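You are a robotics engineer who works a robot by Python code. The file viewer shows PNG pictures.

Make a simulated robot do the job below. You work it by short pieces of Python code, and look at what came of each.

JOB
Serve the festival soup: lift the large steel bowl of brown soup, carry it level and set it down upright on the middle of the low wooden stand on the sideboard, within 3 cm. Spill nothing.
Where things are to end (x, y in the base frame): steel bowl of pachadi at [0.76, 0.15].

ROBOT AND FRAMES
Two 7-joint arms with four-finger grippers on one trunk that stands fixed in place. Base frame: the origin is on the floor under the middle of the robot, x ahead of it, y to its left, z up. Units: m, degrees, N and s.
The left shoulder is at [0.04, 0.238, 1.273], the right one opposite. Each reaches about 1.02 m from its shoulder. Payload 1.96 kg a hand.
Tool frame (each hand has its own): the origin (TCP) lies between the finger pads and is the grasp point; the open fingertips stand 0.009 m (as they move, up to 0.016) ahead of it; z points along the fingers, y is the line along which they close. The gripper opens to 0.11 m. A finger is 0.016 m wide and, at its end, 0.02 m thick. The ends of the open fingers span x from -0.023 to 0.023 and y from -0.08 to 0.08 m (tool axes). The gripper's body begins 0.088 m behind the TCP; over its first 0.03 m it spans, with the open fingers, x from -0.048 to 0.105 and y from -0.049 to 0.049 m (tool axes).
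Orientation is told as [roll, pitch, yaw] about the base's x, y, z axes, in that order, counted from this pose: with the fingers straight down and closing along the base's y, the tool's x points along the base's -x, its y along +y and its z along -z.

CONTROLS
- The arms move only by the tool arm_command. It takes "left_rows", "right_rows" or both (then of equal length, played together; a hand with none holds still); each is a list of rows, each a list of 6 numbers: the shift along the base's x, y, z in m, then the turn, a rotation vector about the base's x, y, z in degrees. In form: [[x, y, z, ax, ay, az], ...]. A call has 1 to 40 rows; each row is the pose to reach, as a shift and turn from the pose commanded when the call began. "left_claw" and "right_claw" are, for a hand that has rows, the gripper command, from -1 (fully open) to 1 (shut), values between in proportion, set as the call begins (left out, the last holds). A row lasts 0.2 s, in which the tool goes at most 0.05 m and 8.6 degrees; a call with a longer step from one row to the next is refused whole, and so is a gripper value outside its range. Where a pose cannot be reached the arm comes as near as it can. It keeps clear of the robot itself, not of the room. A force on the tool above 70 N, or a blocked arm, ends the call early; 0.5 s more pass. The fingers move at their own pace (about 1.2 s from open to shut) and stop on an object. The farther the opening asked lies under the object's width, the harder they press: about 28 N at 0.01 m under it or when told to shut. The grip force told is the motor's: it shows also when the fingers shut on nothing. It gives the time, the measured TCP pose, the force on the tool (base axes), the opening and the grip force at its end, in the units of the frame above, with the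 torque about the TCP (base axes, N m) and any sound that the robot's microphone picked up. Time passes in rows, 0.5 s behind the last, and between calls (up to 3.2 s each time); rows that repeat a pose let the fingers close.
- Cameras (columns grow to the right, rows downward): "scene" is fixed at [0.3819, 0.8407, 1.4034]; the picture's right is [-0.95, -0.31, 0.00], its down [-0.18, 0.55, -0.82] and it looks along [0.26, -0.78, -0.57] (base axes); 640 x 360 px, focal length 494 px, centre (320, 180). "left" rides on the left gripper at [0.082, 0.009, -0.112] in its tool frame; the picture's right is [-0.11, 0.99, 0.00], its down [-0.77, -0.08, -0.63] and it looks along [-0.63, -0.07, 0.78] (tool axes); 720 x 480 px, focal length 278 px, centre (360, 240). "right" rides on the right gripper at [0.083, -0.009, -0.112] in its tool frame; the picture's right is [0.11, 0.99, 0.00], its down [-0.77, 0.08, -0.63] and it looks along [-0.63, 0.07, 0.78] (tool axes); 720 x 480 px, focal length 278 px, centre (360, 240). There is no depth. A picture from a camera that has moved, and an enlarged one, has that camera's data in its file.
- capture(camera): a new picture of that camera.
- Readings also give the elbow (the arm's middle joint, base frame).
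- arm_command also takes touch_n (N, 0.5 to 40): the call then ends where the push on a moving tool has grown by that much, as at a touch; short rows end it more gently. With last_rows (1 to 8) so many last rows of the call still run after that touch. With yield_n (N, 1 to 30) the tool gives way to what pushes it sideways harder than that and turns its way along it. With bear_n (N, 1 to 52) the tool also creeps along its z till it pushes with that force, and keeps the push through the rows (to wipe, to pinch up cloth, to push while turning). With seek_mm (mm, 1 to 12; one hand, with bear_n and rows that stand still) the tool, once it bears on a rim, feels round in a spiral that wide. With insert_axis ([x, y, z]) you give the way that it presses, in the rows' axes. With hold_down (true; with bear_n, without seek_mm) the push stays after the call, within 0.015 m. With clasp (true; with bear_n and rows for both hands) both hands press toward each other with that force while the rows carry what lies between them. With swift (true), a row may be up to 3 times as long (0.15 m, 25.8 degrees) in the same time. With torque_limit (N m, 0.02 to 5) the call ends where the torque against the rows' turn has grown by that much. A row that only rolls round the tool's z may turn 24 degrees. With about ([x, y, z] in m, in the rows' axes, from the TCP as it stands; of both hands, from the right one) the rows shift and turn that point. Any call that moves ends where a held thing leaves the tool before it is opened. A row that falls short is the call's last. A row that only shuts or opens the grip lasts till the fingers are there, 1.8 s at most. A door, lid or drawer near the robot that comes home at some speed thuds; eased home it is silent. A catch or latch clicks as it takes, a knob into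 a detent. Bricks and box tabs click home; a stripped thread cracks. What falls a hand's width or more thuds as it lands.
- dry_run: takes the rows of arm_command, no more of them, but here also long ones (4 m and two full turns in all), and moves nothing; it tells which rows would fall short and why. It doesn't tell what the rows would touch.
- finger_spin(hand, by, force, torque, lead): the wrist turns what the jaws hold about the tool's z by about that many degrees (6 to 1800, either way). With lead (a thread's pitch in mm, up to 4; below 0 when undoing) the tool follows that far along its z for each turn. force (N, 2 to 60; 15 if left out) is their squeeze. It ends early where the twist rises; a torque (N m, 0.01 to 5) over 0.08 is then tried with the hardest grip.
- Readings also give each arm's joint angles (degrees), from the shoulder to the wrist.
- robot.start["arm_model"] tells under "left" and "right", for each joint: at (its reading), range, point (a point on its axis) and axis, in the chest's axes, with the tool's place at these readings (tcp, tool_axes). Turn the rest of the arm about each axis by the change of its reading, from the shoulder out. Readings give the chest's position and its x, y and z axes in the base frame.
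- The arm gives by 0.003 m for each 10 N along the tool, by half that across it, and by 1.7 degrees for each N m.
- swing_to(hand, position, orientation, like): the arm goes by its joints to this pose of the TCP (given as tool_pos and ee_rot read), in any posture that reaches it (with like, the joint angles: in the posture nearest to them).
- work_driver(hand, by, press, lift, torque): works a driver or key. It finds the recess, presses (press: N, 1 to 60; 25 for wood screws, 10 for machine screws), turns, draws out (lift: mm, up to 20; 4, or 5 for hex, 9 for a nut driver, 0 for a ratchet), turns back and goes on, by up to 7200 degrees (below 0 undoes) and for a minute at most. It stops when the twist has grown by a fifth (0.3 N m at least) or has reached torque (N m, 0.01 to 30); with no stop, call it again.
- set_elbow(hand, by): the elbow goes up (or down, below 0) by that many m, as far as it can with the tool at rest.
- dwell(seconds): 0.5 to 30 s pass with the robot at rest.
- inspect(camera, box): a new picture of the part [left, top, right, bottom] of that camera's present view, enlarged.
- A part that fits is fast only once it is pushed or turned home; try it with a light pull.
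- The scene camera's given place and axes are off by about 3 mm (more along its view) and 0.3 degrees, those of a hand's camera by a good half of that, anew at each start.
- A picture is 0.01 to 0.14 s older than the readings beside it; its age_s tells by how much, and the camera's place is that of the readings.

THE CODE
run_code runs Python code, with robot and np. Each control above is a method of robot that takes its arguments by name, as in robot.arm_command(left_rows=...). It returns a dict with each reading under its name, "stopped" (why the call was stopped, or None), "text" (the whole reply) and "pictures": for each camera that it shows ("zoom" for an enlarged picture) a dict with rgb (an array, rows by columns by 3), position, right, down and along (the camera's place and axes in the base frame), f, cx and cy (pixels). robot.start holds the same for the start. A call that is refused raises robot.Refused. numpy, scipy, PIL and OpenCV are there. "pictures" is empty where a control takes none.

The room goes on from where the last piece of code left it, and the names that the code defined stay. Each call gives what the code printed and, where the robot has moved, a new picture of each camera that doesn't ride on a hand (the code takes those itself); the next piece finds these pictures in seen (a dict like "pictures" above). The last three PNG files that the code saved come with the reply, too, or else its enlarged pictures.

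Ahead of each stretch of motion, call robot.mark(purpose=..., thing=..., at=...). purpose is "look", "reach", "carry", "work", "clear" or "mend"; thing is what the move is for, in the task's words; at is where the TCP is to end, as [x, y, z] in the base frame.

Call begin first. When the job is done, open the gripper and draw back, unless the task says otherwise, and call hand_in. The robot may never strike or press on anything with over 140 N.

Request:
begin()

```text
The code runs in /workdir/runs/start0.
time_s: 0.0
left_tool_pos: [0.472, 0.3997, 1.0803]
left_ee_rot: [0.0, 0.0, 20.6]
left_wrist_force: [0.4, 0.9, 0.5]
left_torque: [-0.05, -0.01, -0.01]
left_gripper_width: 0.1098
left_gripper_force: 0.0
left_joint angles: [77.4, 68.1, -68.2, 119.1, 135.2, -126.0, 115.3]
left_elbow: [0.231, 0.6367, 1.2423]
right_tool_pos: [0.5612, -0.0008, 1.0807]
right_ee_rot: [-0.1, -0.1, 20.6]
right_wrist_force: [-0.1, -0.2, 1.0]
right_torque: [0.04, -0.03, 0.03]
right_gripper_width: 0.1102
right_gripper_force: 0.0
right_joint angles: [90.7, 16.6, -85.7, 97.2, 129.7, -115.8, 98.6]
right_elbow: [0.473, -0.3354, 1.2811]
chest position: [-0.0012, 0.0004, 1.2723]
chest axes: [[1.0, 0.0, 0.0], [0.0, 1.0, 0.0], [0.0, 0.0, 1.0]]
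at 0 s; pictures: scene
```

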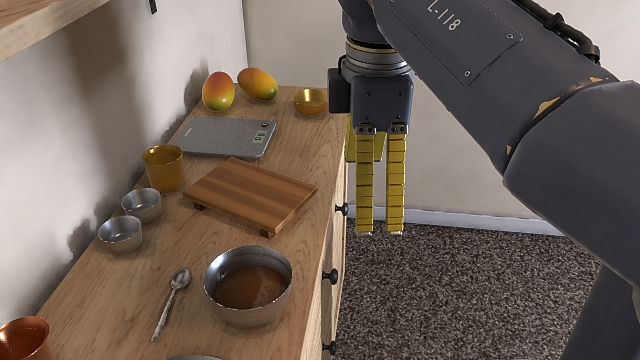

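```python
from PIL import Image
import json
print({k:v for k,v in robot.start.items() if k not in('pictures','text')})
def save(p,name):
    Image.fromarray(p['rgb']).save(name)
P={}
for c in ['scene','left','right']:
    r=robot.capture(camera=c)
    P[c]=r['pictures'][c]
    print(c,{k:v for k,v in P[c].items() if k!='rgb'})
    save(P[c],c+'0.png')
```

```text
{'stopped': None, 'time_s': 0.0, 'left_tool_pos': [0.472, 0.3997, 1.0803], 'left_ee_rot': [0.0, 0.0, 20.6], 'left_wrist_force': [0.4, 0.9, 0.5], 'left_torque': [-0.05, -0.01, -0.01], 'left_gripper_width': 0.1098, 'left_gripper_force': 0.0, 'left_joint angles': [77.4, 68.1, -68.2, 119.1, 135.2, -126.0, 115.3], 'left_elbow': [0.231, 0.6367, 1.2423], 'right_tool_pos': [0.5612, -0.0008, 1.0807], 'right_ee_rot': [-0.1, -0.1, 20.6], 'right_wrist_force': [-0.1, -0.2, 1.0], 'right_torque': [0.04, -0.03, 0.03], 'right_gripper_width': 0.1102, 'right_gripper_force': 0.0, 'right_joint angles': [90.7, 16.6, -85.7, 97.2, 129.7, -115.8, 98.6], 'right_elbow': [0.473, -0.3354, 1.2811], 'chest position': [-0.0012, 0.0004, 1.2723], 'chest axes': [[1.0, 0.0, 0.0], [0.0, 1.0, 0.0], [0.0, 0.0, 1.0]], 'arm_model': {'left': {'at': [77.39, 68.12, -68.24, 119.13, 135.2, -126.0, 115.27], 'range': [[-66.0, 170.0], [-23.0, 147.0], [-147.0, 147.0], [2.0, 144.0], [-164.0, 164.0], [-164.0, 164.0], [-172.0, 172.0]], 'point': [[0.04, 0.1611, 0.0], [0.04, 0.2383, 0.0], [0.0883, 0.3615, -0.0108], [0.2315, 0.6375, -0.0303], [0.3259, 0.5758, -0.0088], [0.4726, 0.3997, 0.0358], [0.4727, 0.3997, -0.0192]], 'axis': [[0.0, -1.0, 0.0], [0.2184, 0.0, 0.9759], [-0.3637, -0.9279, 0.0814], [0.1328, -0.1381, -0.9815], [-0.6283, 0.7541, -0.1912], [-0.8636, 0.0703, 0.4993], [-0.001, 0.0, 1.0]], 'slides': [False, False, False, False, False, False, False], 'tcp':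 [0.4729, 0.3997, -0.192], 'tool_axes': [[-0.936, -0.352, -0.001], [-0.352, 0.936, -0.0003], [0.001, 0.0, -1.0]]}, 'right': {'at': [90.68, 16.59, -85.7, 97.17, 129.73, -115.77, 98.63], 'range': [[-66.0, 170.0], [-23.0, 147.0], [-147.0, 147.0], [2.0, 144.0], [-164.0, 164.0], [-164.0, 164.0], [-172.0, 172.0]], 'point': [[0.04, -0.1611, 0.0], [0.04, -0.2383, 0.0], [0.1672, -0.2762, 0.0015], [0.4735, -0.3331, 0.0077], [0.5239, -0.2304, 0.0167], [0.5618, -0.0006, 0.0346], [0.5618, -0.0006, -0.0204]], 'axis': [[0.0, -1.0, 0.0], [0.0119, 0.0, -0.9999], [0.9583, -0.2856, 0.0114], [-0.0333, -0.0718, 0.9969], [0.1621, 0.9838, 0.0763], [0.7563, 0.4225, -0.4995], [0.0007, 0.0004, -1.0]], 'slides': [False, False, False, False, False, False, False], 'tcp': [0.5619, -0.0005, -0.1933], 'tool_axes': [[-0.9363, -0.3512, -0.0007], [-0.3512, 0.9363, 0.0001], [0.0007, 0.0004, -1.0]]}}}
scene {'position': array([0.3819, 0.8407, 1.4034]), 'right': array([-0.9495, -0.3139,  0.    ]), 'down': array([-0.1802,  0.545 , -0.8188]), 'along': array([ 0.257 , -0.7774, -0.574 ]), 'f': 494.5, 'cx': 320.0, 'cy': 180.0, 'age_s': 0.053}
left {'position': array([0.3935, 0.3789, 1.1931]), 'right': array([-0.2503,  0.9682, -0.    ]), 'down': array([0.7524, 0.1946, 0.6294]), 'along': array([ 0.6094,  0.1575, -0.7771]), 'f': 277.9, 'cx': 360.0, 'cy': 240.0, 'age_s': 0.038}
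right {'position': array([ 0.487 , -0.0381,  1.1937]), 'right': array([-4.497e-01,  8.932e-01,  3.000e-04]), 'down': array([0.6939, 0.3491, 0.6298]), 'along': array([ 0.5625,  0.2834, -0.7768]), 'f': 277.9, 'cx': 360.0, 'cy': 240.0, 'age_s': 0.03}
at 0 s; pictures: scene0.png, left0.png, right0.png
```

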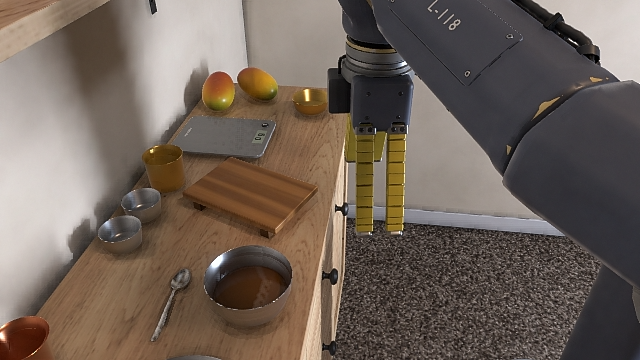

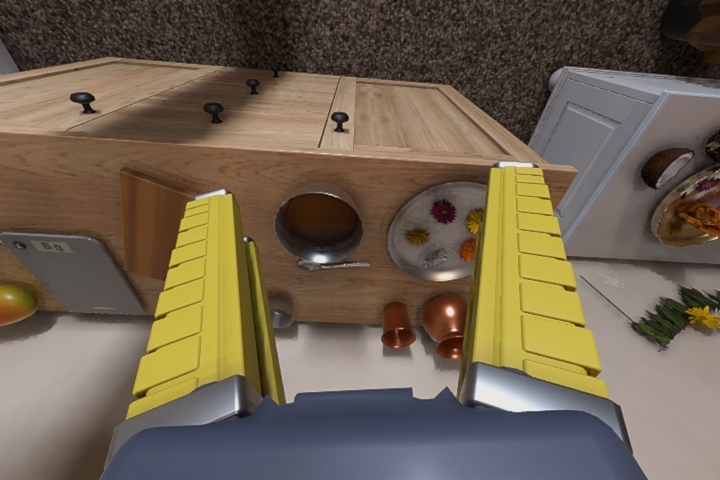

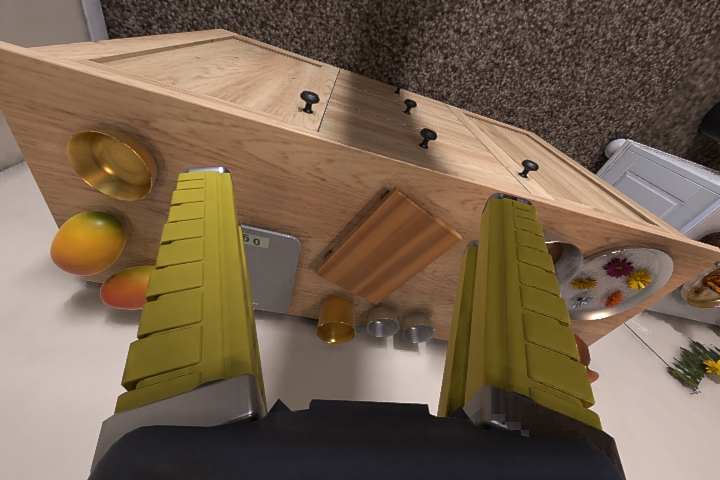

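```python
Z={}
for n,(c,b) in {'sb':('scene',[185,230,313,338]),'ss':('scene',[170,140,330,250]),'lb':('left',[258,170,378,280])}.items():
    r=robot.inspect(camera=c,box=b)
    Z[n]=r['pictures']['zoom']
    print(n,Z[n]['rgb'].shape,{k:v for k,v in Z[n].items() if k!='rgb'})
    save(Z[n],n+'.png')
```

```text
sb (360, 640, 3) {'position': array([0.3819, 0.8407, 1.4034]), 'right': array([-0.9495, -0.3139,  0.    ]), 'down': array([-0.1802,  0.545 , -0.8188]), 'along': array([ 0.257 , -0.7774, -0.574 ]), 'f': 1648.5, 'cx': 556.7, 'cy': -166.7, 'age_s': 0.053}
ss (360, 640, 3) {'position': array([0.3819, 0.8407, 1.4034]), 'right': array([-0.9495, -0.3139,  0.    ]), 'down': array([-0.1802,  0.545 , -0.8188]), 'along': array([ 0.257 , -0.7774, -0.574 ]), 'f': 1618.5, 'cx': 549.1, 'cy': 130.9, 'age_s': 0.053}
lb (480, 720, 3) {'position': array([0.3935, 0.3789, 1.1931]), 'right': array([-0.2503,  0.9682, -0.    ]), 'down': array([0.7524, 0.1946, 0.6294]), 'along': array([ 0.6094,  0.1575, -0.7771]), 'f': 1212.7, 'cx': 543.3, 'cy': 305.5, 'age_s': 0.038}
at 0 s; pictures: sb.png, ss.png, lb.png
```

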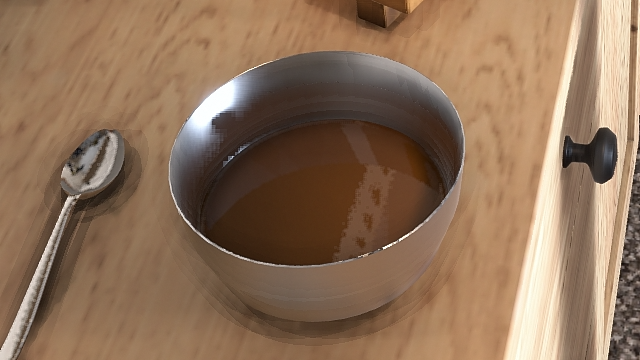

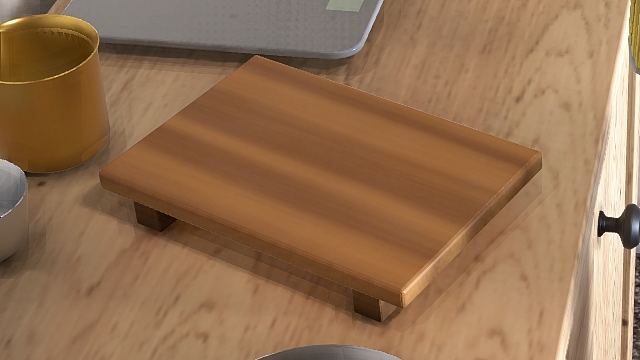

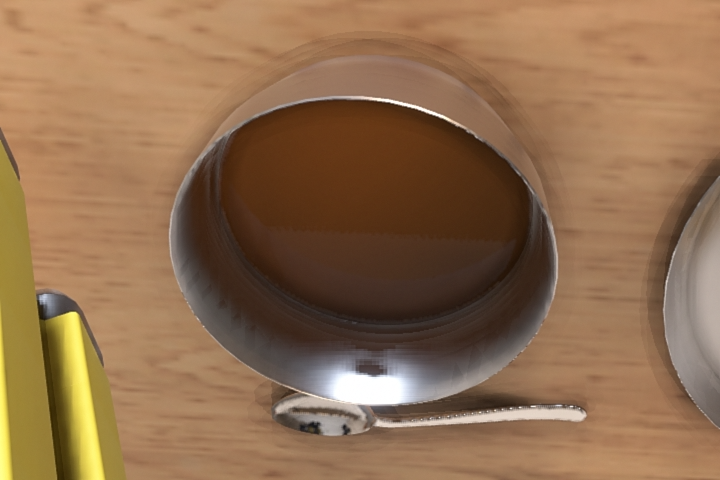

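```python
for n,(c,b) in {'rs':('right',[300,175,480,315]),'ls':('left',[100,150,250,300])}.items():
    r=robot.inspect(camera=c,box=b)
    Z[n]=r['pictures']['zoom']
    print(n,Z[n]['rgb'].shape,{k:v for k,v in Z[n].items() if k!='rgb'})
    save(Z[n],n+'.png')
def ray(p,u,v):
    d=np.array(p['along'])+np.array(p['right'])*(u-p['cx'])/p['f']+np.array(p['down'])*(v-p['cy'])/p['f']
    return np.array(p['position']),d/np.linalg.norm(d)
def proj(p,X):
    d=np.asarray(X)-np.array(p['position'])
    z=d@np.array(p['along'])
    return np.stack([p['cx']+p['f']*(d@np.array(p['right']))/z,p['cy']+p['f']*(d@np.array(p['down']))/z],-1)
def onz(p,u,v,z):
    o,d=ray(p,u,v);return o+d*(z-o[2])/d[2]
def tri(*obs):
    A=np.zeros((3,3));b=np.zeros(3)
    for p,u,v in obs:
        o,d=ray(p,u,v);M=np.eye(3)-np.outer(d,d);A+=M;b+=M@o
    X=np.linalg.solve(A,b)
    return X,[np.round(proj(p,X)-[u,v],1) for p,u,v in obs]
from scipy.optimize import least_squares
rs=[(169,170),(180,132),(215,92),(270,62),(335,51),(400,62),(447,95),(465,150),(448,198),(400,240),(350,259),(290,266),(230,254),(186,221)]
rl=[(170,240),(183,183),(220,140),(280,107),(345,97),(410,106),(470,133),(530,188),(557,260),(540,330),(480,384),(400,404),(320,398),(240,362),(190,305)]
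def res(x):
    out=[]
    for p,pts in((Z['sb'],rs),(Z['lb'],rl)):
        for u,v in pts:
            X=onz(p,u,v,x[2]);out.append(np.hypot(X[0]-x[0],X[1]-x[1])-x[3])
    return out
s=least_squares(res,[.68,.38,.9,.06]);print(s.x,np.round(np.array(res(s.x))*1000,1))
```

```text
rs (480, 720, 3) {'position': array([ 0.487 , -0.0381,  1.1937]), 'right': array([-4.497e-01,  8.932e-01,  3.000e-04]), 'down': array([0.6939, 0.3491, 0.6298]), 'along': array([ 0.5625,  0.2834, -0.7768]), 'f': 952.8, 'cx': 257.1, 'cy': 222.9, 'age_s': 0.03}
ls (480, 720, 3) {'position': array([0.3935, 0.3789, 1.1931]), 'right': array([-0.2503,  0.9682, -0.    ]), 'down': array([0.7524, 0.1946, 0.6294]), 'along': array([ 0.6094,  0.1575, -0.7771]), 'f': 889.3, 'cx': 952.0, 'cy': 288.0, 'age_s': 0.038}
[0.64513114 0.38307164 0.8696297  0.0644006 ] [-0.2 -0.9 -1.5 -0.9 -0.1  0.9  1.3  1.3  1.6  1.2  0.5  0.8  1.1  0.5
  0.3 -0.1 -0.9 -0.8 -0.9 -1.2 -1.8 -1.6 -0.9 -0.1  0.4 -0.2  0.6  1.2
  0.2]
at 0 s; pictures: rs.png, ls.png
```

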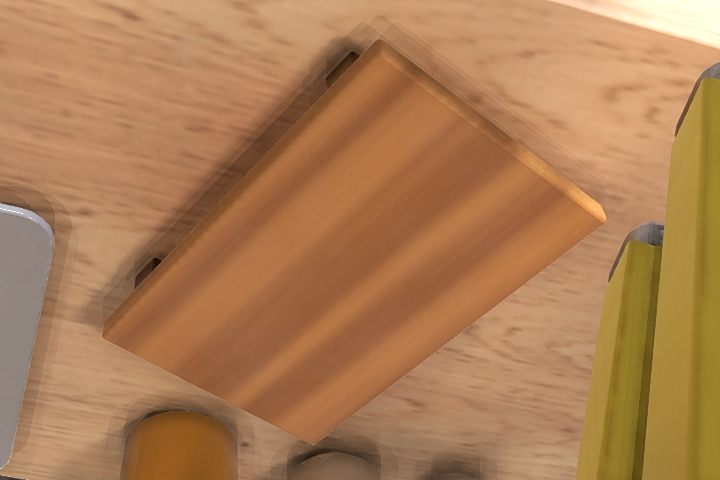

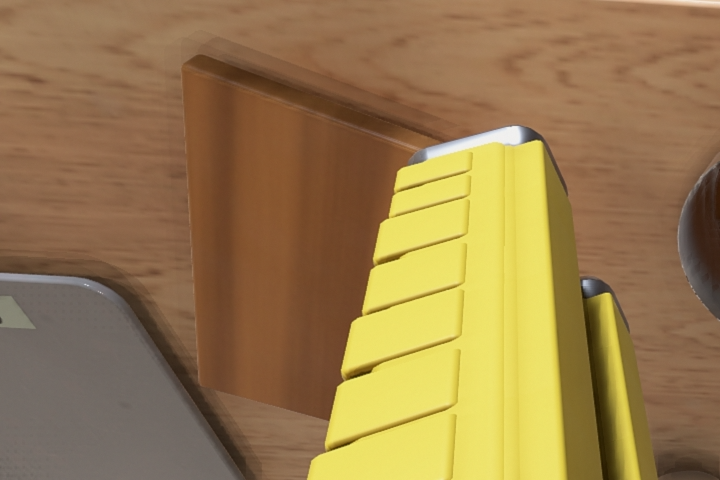

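```python
A=tri((Z['ss'],256,55),(Z['rs'],103,337),(Z['ls'],199,384))
B=tri((Z['ss'],541,152),(Z['rs'],381,53),(Z['ls'],182,66))
C=tri((Z['ss'],403,292),(Z['rs'],605,221))
D=tri((Z['ss'],99,171),(Z['rs'],314,444))
for q in (A,B,C,D):print(q)
print(np.mean([q[0] for q in (A,B,C,D)],0))
# spoon
print('spoon end',tri((P['scene'],154,340),(Z['lb'],586,413)))
# foot
for z in (.79,.80,.81): print(z,onz(Z['ss'],381,321,z),onz(Z['ss'],161,231,z))
# table corners
print('table',onz(P['left'],577,167,.80),onz(P['right'],0,42,.80),onz(P['right'],719,251,.8))
for z in (.79,.80,.81): print(z,onz(P['left'],400,157,z),onz(P['left'],100,139,z),onz(P['scene'],310,340,z),onz(P['scene'],335,180,z),onz(P['right'],300,134,z))
for c,b,n in (('scene',[195,235,305,335],'a'),('left',[265,175,372,275],'b')):
    r=robot.inspect(camera=c,box=b);Z[n]=r['pictures']['zoom']
    im=Image.fromarray(Z[n]['rgb']);im.resize((im.width*2,im.height*2),Image.LANCZOS).save(n+'.png')
```

```text
(array([0.84659715, 0.05412074, 0.83827374]), [array([-4.9, -0.3]), array([ 4.1, -4.8]), array([-6.9,  0.6])])
(array([0.63663796, 0.09774986, 0.83695738]), [array([-6.4,  0.6]), array([ 4.7, -5.1]), array([-8.1, -2.1])])
(array([0.66544008, 0.23958543, 0.83761682]), [array([-4.6, -2.9]), array([ 2.7, -5.4])])
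(array([0.87552886, 0.19603325, 0.83895516]), [array([-2.7, -2.9]), array([ 1.4, -3.6])])
[0.75605101 0.14687232 0.83795078]
spoon end (array([0.74810803, 0.48990166, 0.809728  ]), [array([-0., -0.]), array([-0., -0.])])
0.79 [0.68801921 0.2175856  0.79      ] [0.84691419 0.18430541 0.79      ]
0.8 [0.68302868 0.22774397 0.8       ] [0.83933326 0.19500633 0.8       ]
0.81 [0.67803815 0.23790234 0.81      ] [0.83175233 0.20570726 0.81      ]
table [0.48372453 0.7386199  0.8       ] [ 0.69595864 -0.39855936  0.8       ] [0.49173063 0.7221179  0.8       ]
0.79 [0.53912762 0.47861745 0.79      ] [0.62198114 0.05065604 0.79      ] [0.54121875 0.40586455 0.79      ] [ 6.25761957e-01 -2.36924708e-04  7.90000000e-01] [ 0.64374891 -0.05501035  0.79      ]
0.8 [0.53551492 0.47614369 0.8       ] [0.61631303 0.05879903 0.8       ] [0.53862145 0.41295348 0.8       ] [0.62178638 0.01347251 0.8       ] [ 0.63986611 -0.05459147  0.8       ]
0.81 [0.53190223 0.47366992 0.81      ] [0.61064493 0.06694202 0.81      ] [0.53602414 0.42004242 0.81      ] [0.6178108  0.02718195 0.81      ] [ 0.6359833  -0.05417258  0.81      ]
at 0 s; pictures: a.png, b.png
```

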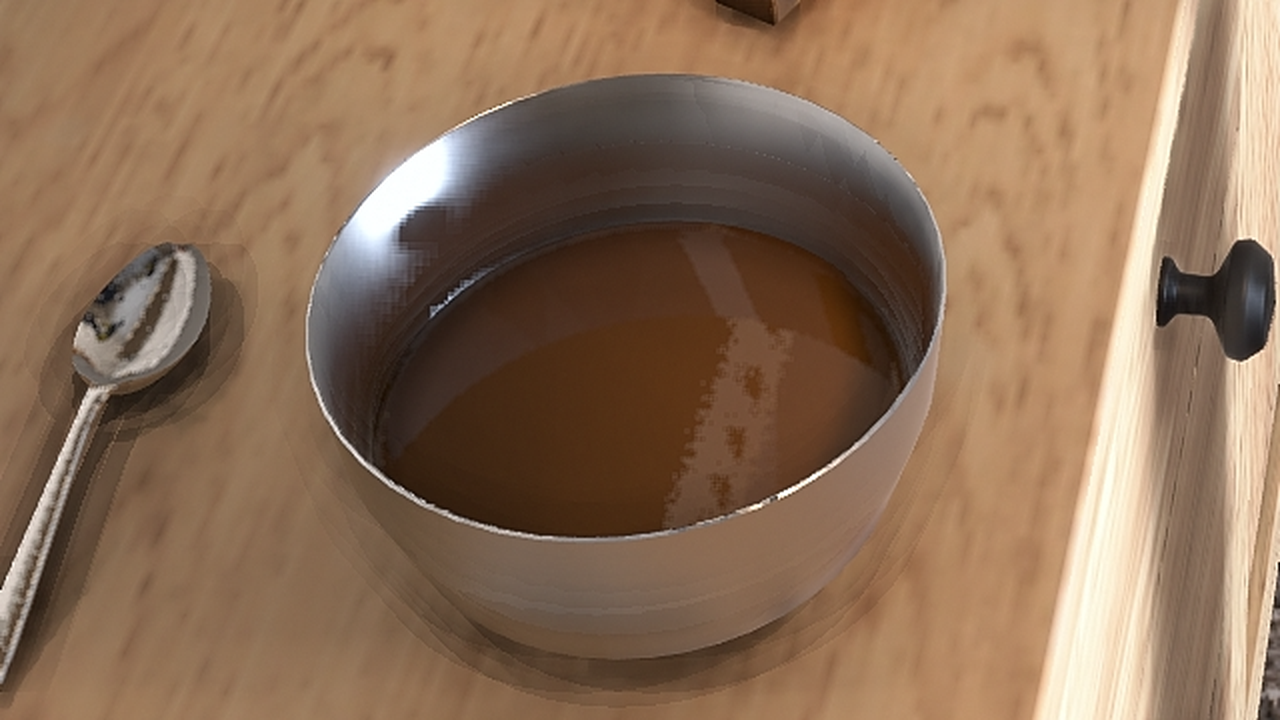

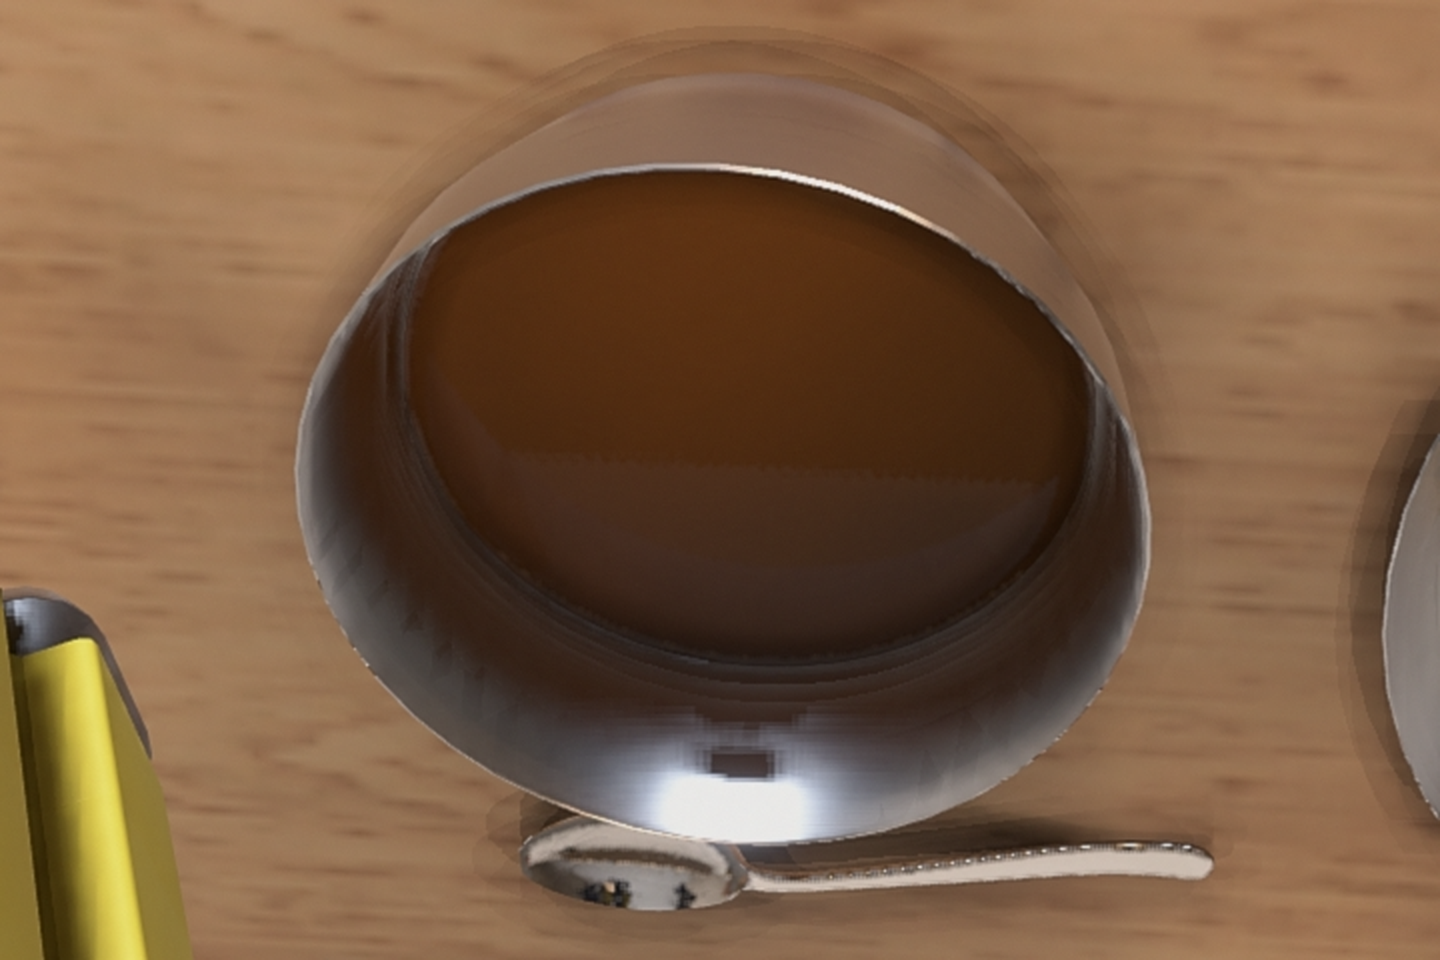

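```python
def fitc(obs,x0):
    def res(x):
        out=[]
        for p,pts in obs:
            for u,v in pts:
                X=onz(p,u,v,x[2]);out.append(np.hypot(X[0]-x[0],X[1]-x[1])-x[3])
        return out
    s=least_squares(res,x0);return s.x,np.round(np.array(res(s.x))*1000,1)
h=lambda L:[(u/2,v/2) for u,v in L]
rimA=h([(307,335),(330,245),(400,165),(500,106),(600,77),(680,73),(780,91),(880,146),(935,215),(946,280),(915,375),(850,452),(760,506),(660,535),(570,540),(470,523),(390,485),(330,420)])
rimB=h([(296,470),(320,360),(400,262),(500,202),(620,168),(720,165),(850,188),(970,250),(1080,350),(1135,440),(1151,530),(1120,660),(1040,760),(920,825),(780,843),(640,832),(500,778),(390,690),(320,590)])
print(fitc([(Z['a'],rimA),(Z['b'],rimB)],[.65,.38,.87,.06]))
soupA=h([(380,440),(395,375),(440,315),(500,272),(600,232),(690,222),(770,238),(850,285),(900,360)])
soupB=h([(412,330),(412,400),(450,500),(520,575),(620,630),(770,657),(900,645),(1020,575),(1080,480),(1090,400)])
print(fitc([(Z['a'],soupA),(Z['b'],soupB)],[.65,.38,.84,.06]))
for p,pts in((Z['a'],soupA),(Z['b'],soupB)):
  for z in (.825,.83,.835,.84):
    print(z,[round(float(np.hypot(*(onz(p,u,v,z)[:2]-[.645,.383]))),4) for u,v in pts])
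# silhouette: profile envelope
silA=h([(340,445),(400,540),(460,610),(540,648),(620,659),(720,640),(800,598),(870,530),(920,430)])
silB=h([(390,260),(450,190),(560,118),(660,80),(750,72),(850,92),(950,145),(1040,250),(1110,370)])
for z in np.arange(.795,.872,.005):
    print(round(z,3),[round(min(float(np.hypot(*(onz(p,u,v,z)[:2]-[.645,.383]))) for u,v in pts),4) for p,pts in((Z['a'],silA),(Z['b'],silB))])
```

```text
(array([0.64528356, 0.38306888, 0.86954062, 0.06463345]), array([-0.6, -0.7, -1.2, -0.9,  0.1,  0.2,  0.1,  0.3,  1.4,  1.1,  0.6,
        1.1,  1.2,  1.1,  0.8,  0.6,  0.4, -0.2,  0.2,  0.1, -0.6, -0.9,
       -0.8, -0.8, -0.7, -1.6, -1.5, -0.7, -0.7, -0.5,  0.4,  1. , -0.2,
        0.6,  0.6,  0.2,  0.6]))
(array([0.64473263, 0.38266363, 0.83320682, 0.05518436]), array([-0.7, -0.5, -0.9, -1.5, -0.8,  0.2, -0.1, -0.4,  0.1, -0.3,  0.4,
        1.3,  1.3,  0.7, -0.4,  1. ,  0.8,  0.2, -0.6]))
0.825 [0.0558, 0.0585, 0.0602, 0.0611, 0.0629, 0.0638, 0.0626, 0.0601, 0.0575]
0.83 [0.0547, 0.0559, 0.0564, 0.0565, 0.0578, 0.0588, 0.0582, 0.057, 0.0563]
0.835 [0.0539, 0.0536, 0.0528, 0.052, 0.0527, 0.0539, 0.054, 0.0542, 0.0555]
0.84 [0.0535, 0.0517, 0.0495, 0.0476, 0.0476, 0.049, 0.0499, 0.0518, 0.0551]
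0.825 [0.0568, 0.0588, 0.0613, 0.0625, 0.0625, 0.0613, 0.0618, 0.0596, 0.0569, 0.0545]
0.83 [0.0558, 0.0569, 0.0584, 0.0588, 0.0584, 0.0572, 0.0581, 0.0571, 0.0557, 0.0543]
0.835 [0.055, 0.0553, 0.0556, 0.0552, 0.0542, 0.053, 0.0544, 0.0547, 0.0547, 0.0544]
0.84 [0.0544, 0.0539, 0.053, 0.0517, 0.0501, 0.0488, 0.0509, 0.0525, 0.0539, 0.0546]
0.795 [0.0335, 0.0382]
0.8 [0.0374, 0.0408]
0.805 [0.0413, 0.0434]
0.81 [0.0452, 0.0461]
0.815 [0.0492, 0.0486]
0.82 [0.0526, 0.0505]
0.825 [0.0545, 0.0519]
0.83 [0.0557, 0.0534]
0.835 [0.0572, 0.0551]
0.84 [0.059, 0.0569]
0.845 [0.0611, 0.0588]
0.85 [0.0617, 0.0601]
0.855 [0.0623, 0.0611]
0.86 [0.0633, 0.0623]
0.865 [0.0645, 0.0636]
0.87 [0.0661, 0.065]
at 0 s; pictures: none, as the robot has not moved
```

```python
from scipy.spatial.transform import Rotation as Rot
R0=np.diag([-1.,1,-1])
def rpy(a): return Rot.from_euler('xyz',a,degrees=True)
cur={'p':np.array(robot.start['left_tool_pos']),'R':rpy(robot.start['left_ee_rot'])}
def row(p,R): return [float(v) for v in list(np.asarray(p)-cur['p'])+list((R*cur['R'].inv()).as_rotvec(degrees=True))]
def show(r):
    print({k:v for k,v in r.items() if k.startswith('left') or k in('stopped','time_s') or 'sound' in k})
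bowl=np.array([.6453,.3831,.8695])
yaw=45;lean=12
Rg=rpy([-lean,0,yaw]);M=Rg.as_matrix()@R0;tz=M[:,2]
u=np.array([-np.sin(np.radians(yaw)),np.cos(np.radians(yaw)),0])
G=bowl+u*.059+[0,0,-.012]
pre=G-tz*.06
goal=np.array([.758,.149])
Gd=G+[goal[0]-bowl[0],goal[1]-bowl[1],.038]
print(G,pre,Gd,tz)
r=robot.dry_run(left_rows=[row(pre,Rg),row(G,Rg),row(G+[0,0,.065],Rg),row(Gd+[0,0,.027],Rg),row(Gd,Rg),row(Gd-tz*.08,Rg)])
print(r['text'])
r=robot.inspect(camera='scene',box=[0,0,260,146]);save(r['pictures']['zoom'],'shelf.png')
```

```text
[0.6035807 0.4248193 0.8575   ] [0.59475975 0.43364025 0.91618886] [0.7162807 0.1907193 0.8955   ] [ 0.14701577 -0.14701577 -0.9781476 ]
every row is in reach
at 0 s; pictures: scene, shelf.png
```

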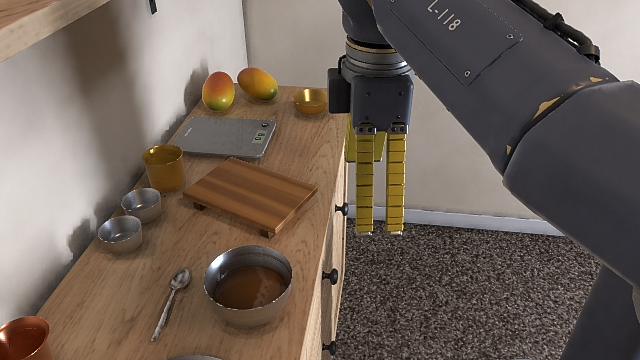

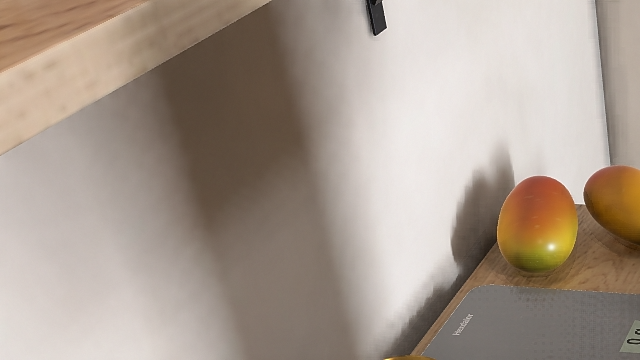

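```python
from scipy.spatial.transform import Slerp
def ease(t): return t*t*(3-2*t)
def bez(ctrl,s):
    c=[np.asarray(q,float) for q in ctrl]
    while len(c)>1: c=[a*(1-s)+b*s for a,b in zip(c[:-1],c[1:])]
    return c[0]
def path(ctrl,R1,n,e=ease):
    ctrl=[cur['p']]+list(ctrl)
    ss=np.linspace(0,1,400);pts=np.array([bez(ctrl,s) for s in ss])
    L=np.r_[0,np.cumsum(np.linalg.norm(np.diff(pts,axis=0),axis=1))]
    sl=Slerp([0,1],Rot.concatenate([cur['R'],R1]))
    rows=[]
    for i in range(1,n+1):
        f=e(i/n);s=np.interp(f*L[-1],L,ss) if L[-1]>1e-6 else f
        rows.append(row(bez(ctrl,s),sl(f)))
    return rows
def go(rows,p,R,**k):
    r=robot.arm_command(left_rows=rows,**k)
    if r['stopped'] is None: cur['p']=np.array(p,float);cur['R']=R
    else: cur['p']=np.array(r['left_tool_pos']);cur['R']=rpy(r['left_ee_rot'])
    show(r);return r
rows=path([pre-tz*.08,pre],Rg,10)
robot.mark(purpose='reach',thing='steel bowl of soup',at=[float(v) for v in G])
r=go(rows,pre,Rg,left_claw=0.27)
print(r['pictures'].keys())
L1=robot.capture(camera='left')['pictures']['left']
import cv2
def overlay(p,circles,name,sc=2,pts=()):
    im=cv2.resize(p['rgb'],None,fx=sc,fy=sc,interpolation=cv2.INTER_CUBIC)
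    for c,rad in circles:
        for a in np.linspace(0,2*np.pi,48,endpoint=False):
            q=proj(p,np.array(c)+[rad*np.cos(a),rad*np.sin(a),0])*sc
            cv2.circle(im,(int(round(q[0])),int(round(q[1]))),2,(0,255,0),-1)
    for X in pts:
        q=proj(p,X)*sc;cv2.circle(im,(int(round(q[0])),int(round(q[1]))),4,(255,0,0),-1)
    Image.fromarray(im).save(name)
overlay(L1,[(bowl,.0646),([.645,.383,.833],.0552)],'l1.png',pts=[G])
S1=robot.inspect(camera='scene',box=[170,190,370,350])['pictures']['zoom'];overlay(S1,[(bowl,.0646)],'s1.png',pts=[G,pre])
```

```text
{'stopped': None, 'time_s': 2.4, 'left_tool_pos': [0.5951, 0.4333, 0.9156], 'left_ee_rot': [-11.8, -0.3, 45.1], 'left_wrist_force': [-0.8, 0.4, 0.3], 'left_torque': [0.03, 0.04, 0.02], 'left_gripper_width': 0.0419, 'left_gripper_force': 3.4, 'left_joint angles': [55.9, 60.7, -61.2, 94.8, 104.8, -93.5, 102.8], 'left_elbow': [0.2497, 0.6127, 1.1516], "left joints allow a turn about the tool's z of": [280.0, -70.0]}
dict_keys([])
at 2 s; pictures: scene, l1.png, s1.png
```

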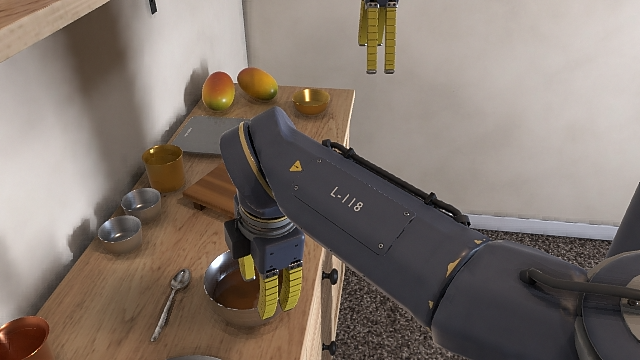

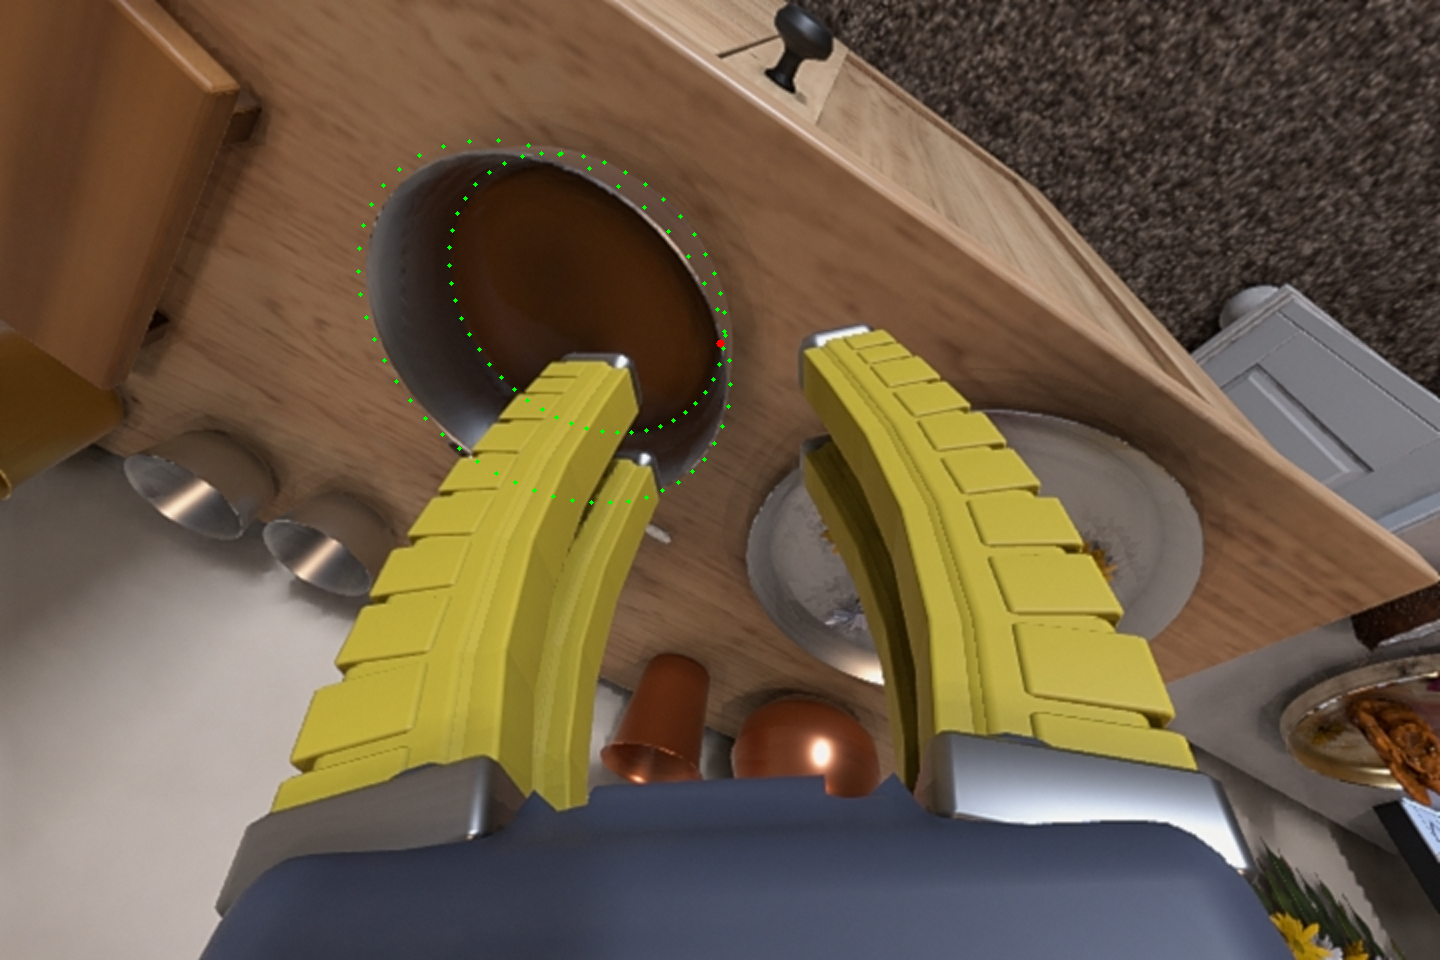

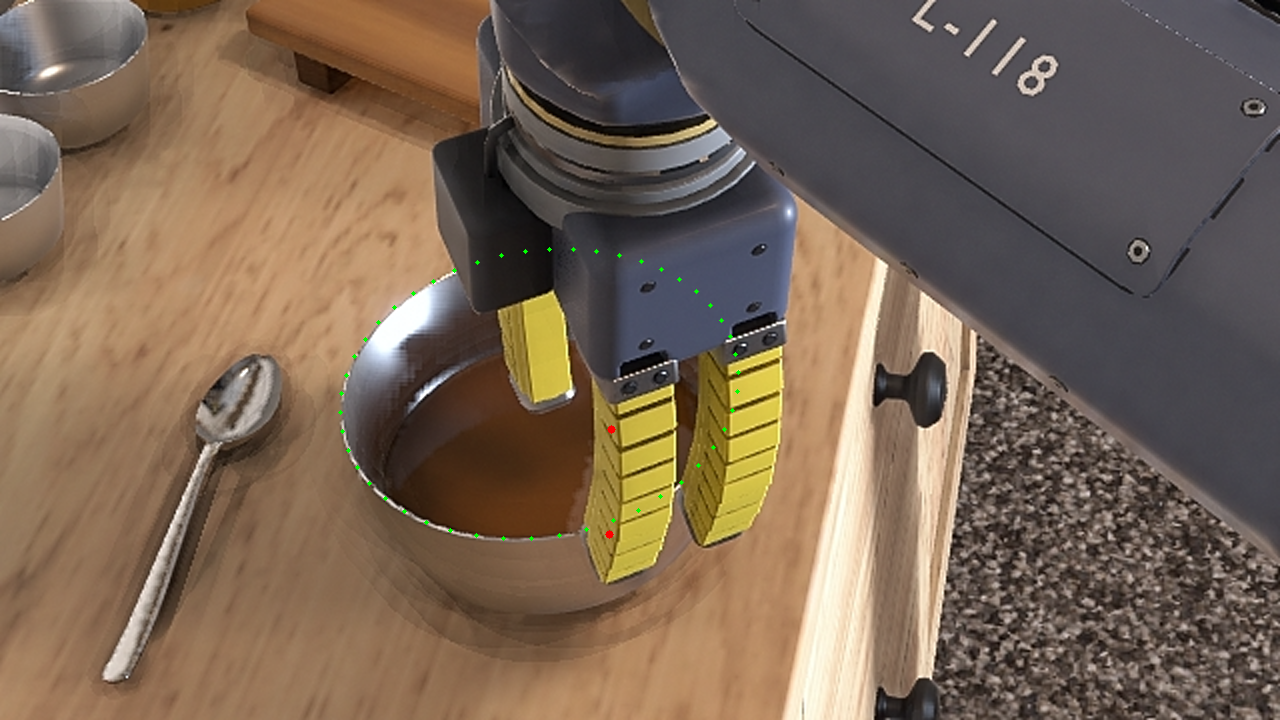

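```python
F1=robot.inspect(camera='left',box=[220,150,540,400])['pictures']['zoom']
im=Image.fromarray(F1['rgb']);im.resize((im.width*2,im.height*2),Image.LANCZOS).save('f1.png')
B1=robot.inspect(camera='left',box=[170,60,390,260])['pictures']['zoom']
im=Image.fromarray(B1['rgb']);im.resize((im.width*2,im.height*2),Image.LANCZOS).save('b1.png')
RR=robot.capture(camera='right')['pictures']['right'];save(RR,'r1.png')
print(r['text'])
```

```text
time_s: 2.4
left_tool_pos: [0.5951, 0.4333, 0.9156]
left_ee_rot: [-11.8, -0.3, 45.1]
left_wrist_force: [-0.8, 0.4, 0.3]
left_torque: [0.03, 0.04, 0.02]
left_gripper_width: 0.0419
left_gripper_force: 3.4
left_joint angles: [55.9, 60.7, -61.2, 94.8, 104.8, -93.5, 102.8]
left_elbow: [0.2497, 0.6127, 1.1516]
right_tool_pos: [0.5612, -0.0009, 1.0807]
right_ee_rot: [-0.1, -0.1, 20.6]
right_wrist_force: [-0.2, -0.3, -0.5]
right_torque: [-0.02, -0.01, 0.01]
right_gripper_width: 0.1102
right_gripper_force: 0.1
right_joint angles: [90.7, 16.6, -85.7, 97.2, 129.7, -115.8, 98.6]
right_elbow: [0.473, -0.3354, 1.2811]
left joints allow a turn about the tool's z of: [280.0, -70.0]
chest position: [-0.0012, 0.0004, 1.2723]
chest axes: [[1.0, 0.0, 0.0], [0.0, 1.0, 0.0], [0.0, 0.0, 1.0]]
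at 2 s; pictures: f1.png, b1.png, r1.png
```

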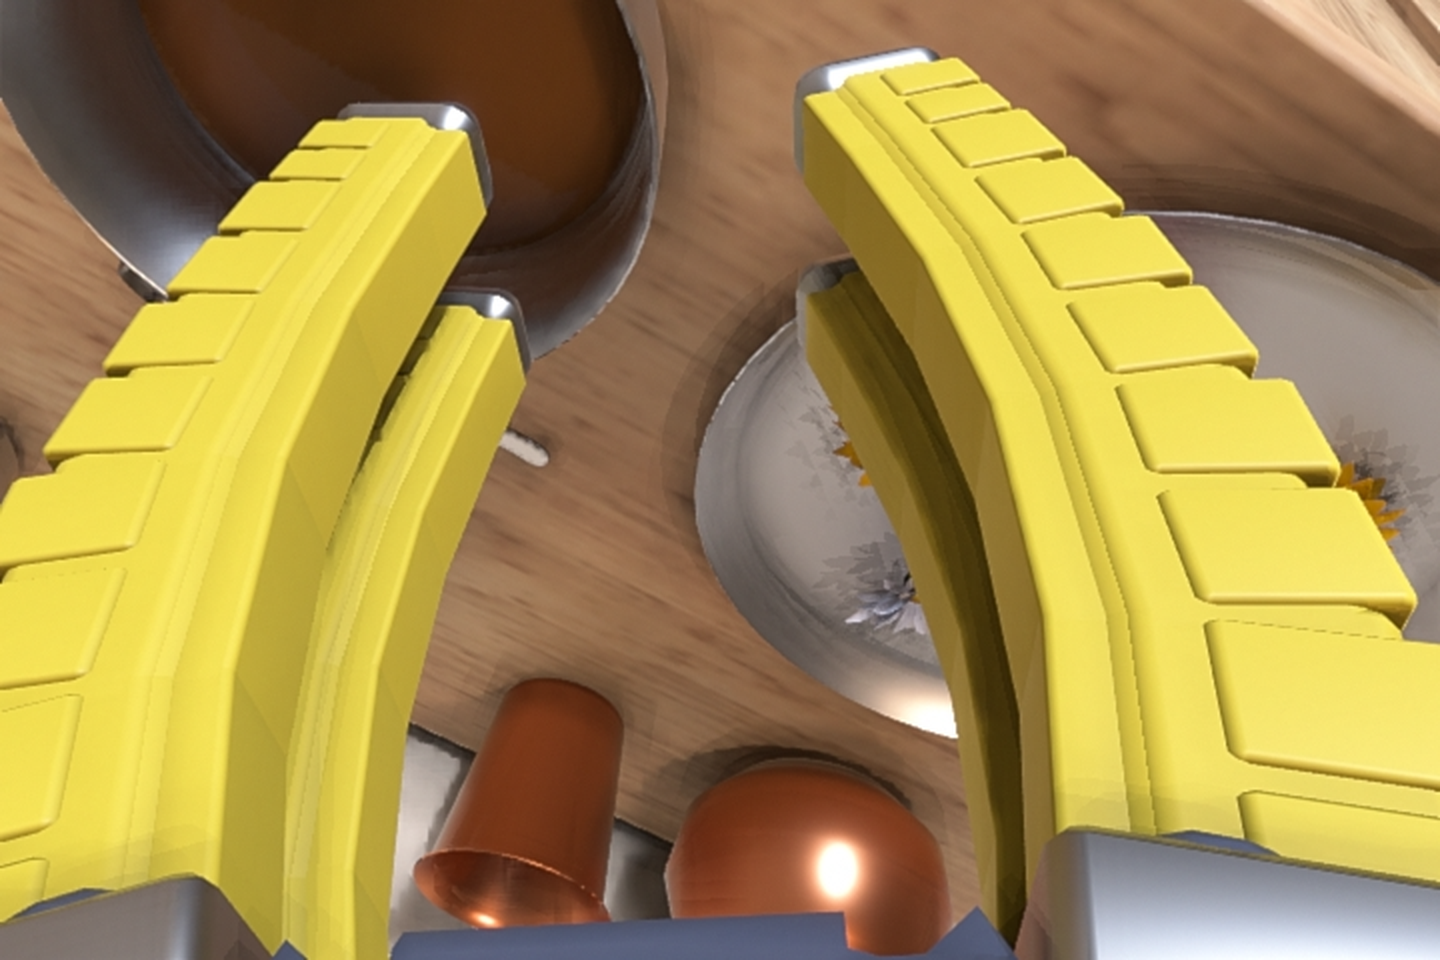

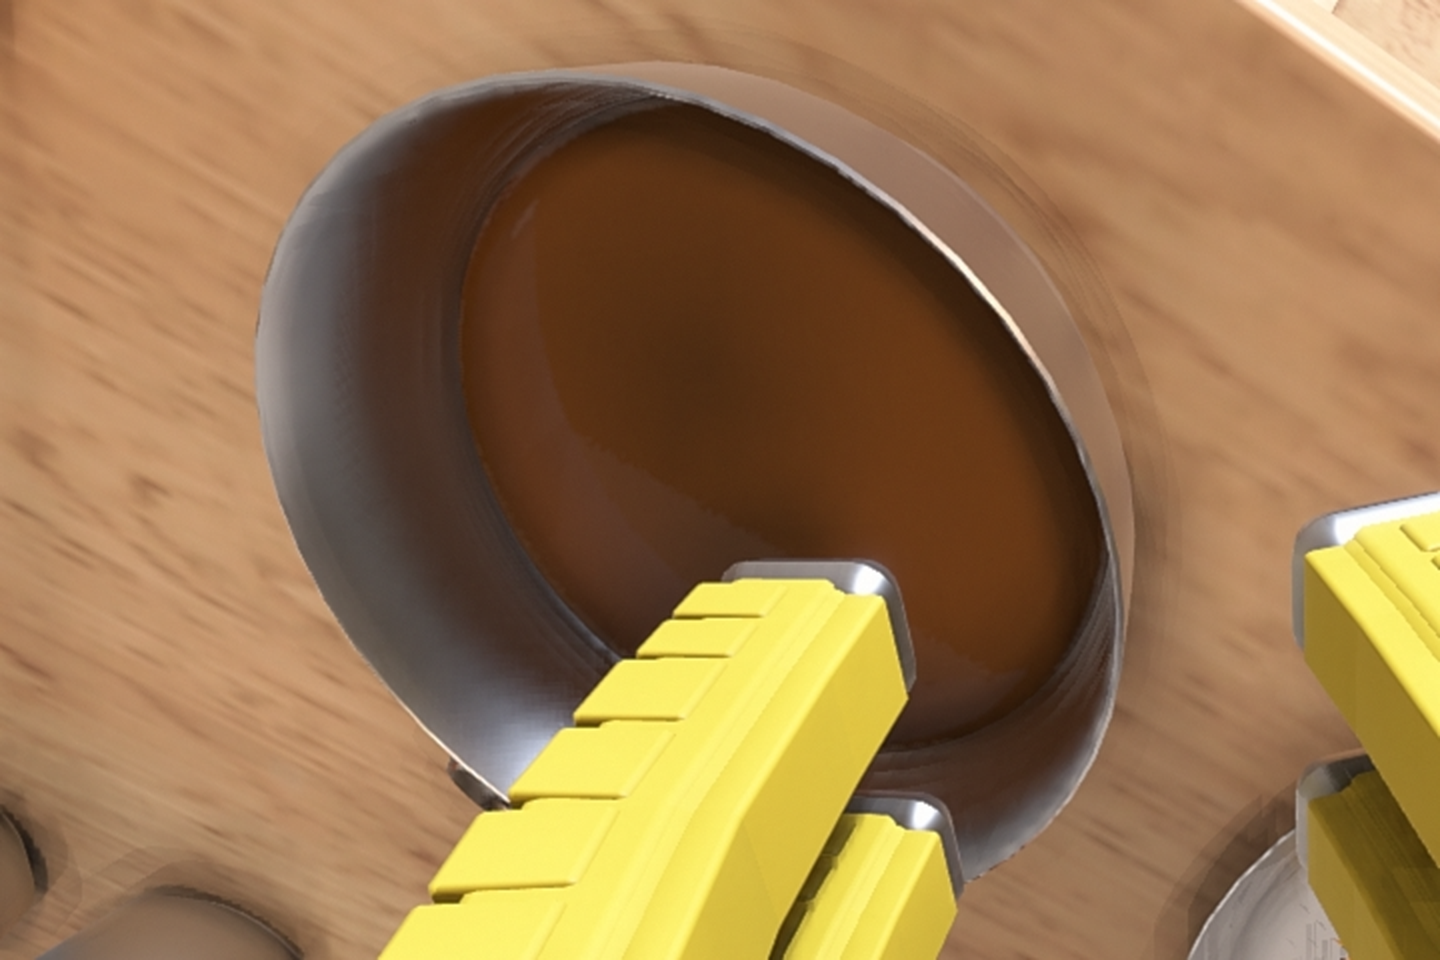

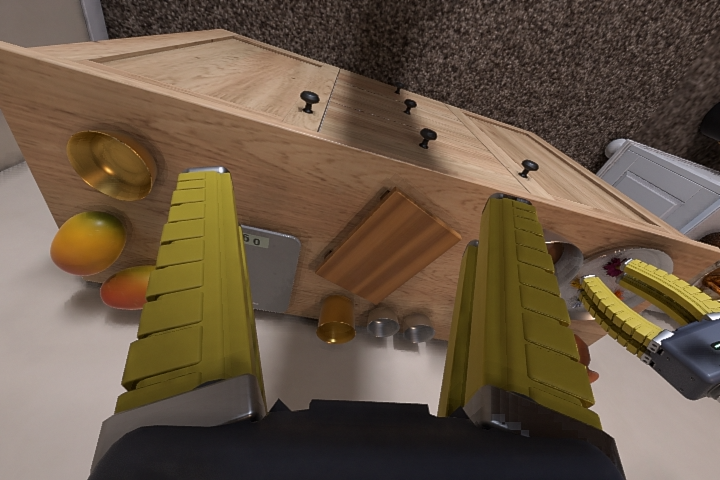

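```python
def toolframe(r):
    return np.array(r['left_tool_pos']),rpy(r['left_ee_rot']).as_matrix()@R0
def on_toolx(p,r,u_,v_,x):
    t,Mm=toolframe(r);o,d=ray(p,u_,v_);o=Mm.T@(o-t);d=Mm.T@d
    return o+d*(x-o[0])/d[0]
print('outer');
for q in h([(803,97),(925,262),(992,405),(1045,610),(1057,830)]): print(np.round(on_toolx(F1,r,*q,.023),4))
print('inner')
for q in h([(465,133),(355,300),(290,460),(237,660),(220,885)]): print(np.round(on_toolx(F1,r,*q,.023),4))
print('open fingers')
for q in [(232,194),(236,240),(243,300),(248,378),(492,167),(487,230),(480,300),(474,362)]: print(np.round(on_toolx(P['left'],robot.start,*q,.023),4))
rimC=h([(256,350),(275,245),(330,160),(420,100),(520,76),(620,82),(720,106),(830,160),(930,238),(1010,325),(1075,430),(1112,540),(1118,680),(1080,795),(1000,868),(480,785),(400,705),(330,610),(275,480)])
print(fitc([(Z['a'],rimA),(Z['b'],rimB),(B1,rimC)],[.65,.38,.87,.06]))
print(fitc([(Z['b'],rimB),(B1,rimC)],[.65,.38,.87,.06]))
print(fitc([(Z['a'],rimA),(B1,rimC)],[.65,.38,.87,.06]))
soupC=h([(640,108),(560,145),(495,210),(463,300),(465,400),(495,490),(550,580),(610,650),(900,747),(1000,720),(1065,660)])
print(fitc([(Z['a'],soupA),(Z['b'],soupB),(B1,soupC)],[.65,.38,.84,.06]))
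print(fitc([(Z['b'],soupB),(B1,soupC)],[.65,.38,.84,.06]))
```

```text
outer
[0.023  0.0214 0.0026]
[ 0.023   0.0284 -0.0325]
[ 0.023   0.0295 -0.0519]
[ 0.023   0.0281 -0.0709]
[ 0.023   0.0247 -0.0848]
inner
[ 0.023  -0.0186  0.0019]
[ 0.023  -0.025  -0.0305]
[ 0.023  -0.0257 -0.052 ]
[ 0.023  -0.0244 -0.0707]
[ 0.023  -0.0208 -0.0855]
open fingers
[ 0.023  -0.0577  0.0007]
[ 0.023  -0.0429 -0.0351]
[ 0.023  -0.0308 -0.0632]
[ 0.023  -0.0223 -0.085 ]
[0.023  0.0603 0.0023]
[ 0.023   0.043  -0.0413]
[ 0.023   0.0319 -0.0686]
[ 0.023   0.0256 -0.0841]
(array([0.64568573, 0.38355325, 0.8692564 , 0.06408317]), array([-0.6, -0.5, -0.7, -0. ,  1.2,  1.4,  1.5,  1.7,  2.6,  2.2,  1.4,
        1.6,  1.5,  1.2,  0.8,  0.4,  0.2, -0.3,  1.3,  1.2,  0.5,  0.1,
        0.2,  0. ,  0.1, -1. , -1.1, -0.4, -0.5, -0.4,  0.5,  1.2,  0.1,
        1.1,  1.3,  1. ,  1.6, -1.8, -1.5, -1.6, -1.6, -1.5, -1.6, -1.3,
       -1.2, -1.2, -1. , -0.7, -0.7, -0.5,  0.4, -0.3, -0.6, -1.5, -1.7,
       -2.2]))
(array([0.6524076 , 0.38325517, 0.86135638, 0.06613764]), array([ 0.4,  0.5, -0. , -0.2,  0.1,  0. ,  0.2, -0.8, -1. , -0.3, -0.5,
       -0.6,  0.1,  0.5, -0.8, -0. ,  0.1, -0.1,  0.5, -0.3,  0.1,  0. ,
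       -0. , -0. , -0.2,  0.1,  0.1,  0. ,  0.1,  0.3,  0.2,  0.3,  1.2,
        0.5,  0.6, -0.2, -0.3, -0.7]))
(array([0.64477457, 0.38437268, 0.87017409, 0.06370196]), array([ 0. ,  0.3,  0. ,  0.6,  1.7,  1.9,  1.7,  1.7,  2.5,  2.1,  1.2,
        1.5,  1.4,  1.2,  0.9,  0.7,  0.6,  0.2, -1.1, -0.8, -0.9, -1. ,
       -1.1, -1.3, -1.1, -1.2, -1.4, -1.3, -1.2, -1.3, -1.2, -0.4, -1. ,
       -0.4, -1.1, -1.1, -1.5]))
(array([0.64457057, 0.38350101, 0.83464953, 0.05432076]), array([-0.2, -0.2, -0.7, -1.4, -0.6,  0.5,  0.4,  0.3,  1.1,  1.2,  1.7,
        2.2,  1.8,  0.7, -0.7,  0.4,  0.3, -0.1, -0.5, -1.6, -1.6, -1. ,
       -0.7, -0.5, -0.8, -0.9,  0.3, -0.5,  0.8,  0.5]))
(array([0.6524251 , 0.38300046, 0.82369899, 0.05675277]), array([-0.2,  0.3,  0.8,  0.6, -0.4, -1.6, -0.1,  0. , -0.2, -0.7, -0.4,
       -0.5,  0. ,  0.2,  0.3, -0.2, -0.4,  0.7, -0.3,  1.1,  0.9]))
at 2 s; pictures: none, as the robot has not moved
```

```python
def zoom(c,b,n,sc=2):
    p=robot.inspect(camera=c,box=b)['pictures']['zoom']
    im=Image.fromarray(p['rgb']);im.resize((im.width*sc,im.height*sc),Image.LANCZOS).save(n+'.png');return p
C1=zoom('left',[0,0,200,210],'c1')
R2=zoom('right',[560,230,720,340],'r2')
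S2=zoom('scene',[225,245,325,330],'s2')
```

```text
at 2 s; pictures: c1.png, r2.png, s2.png
```

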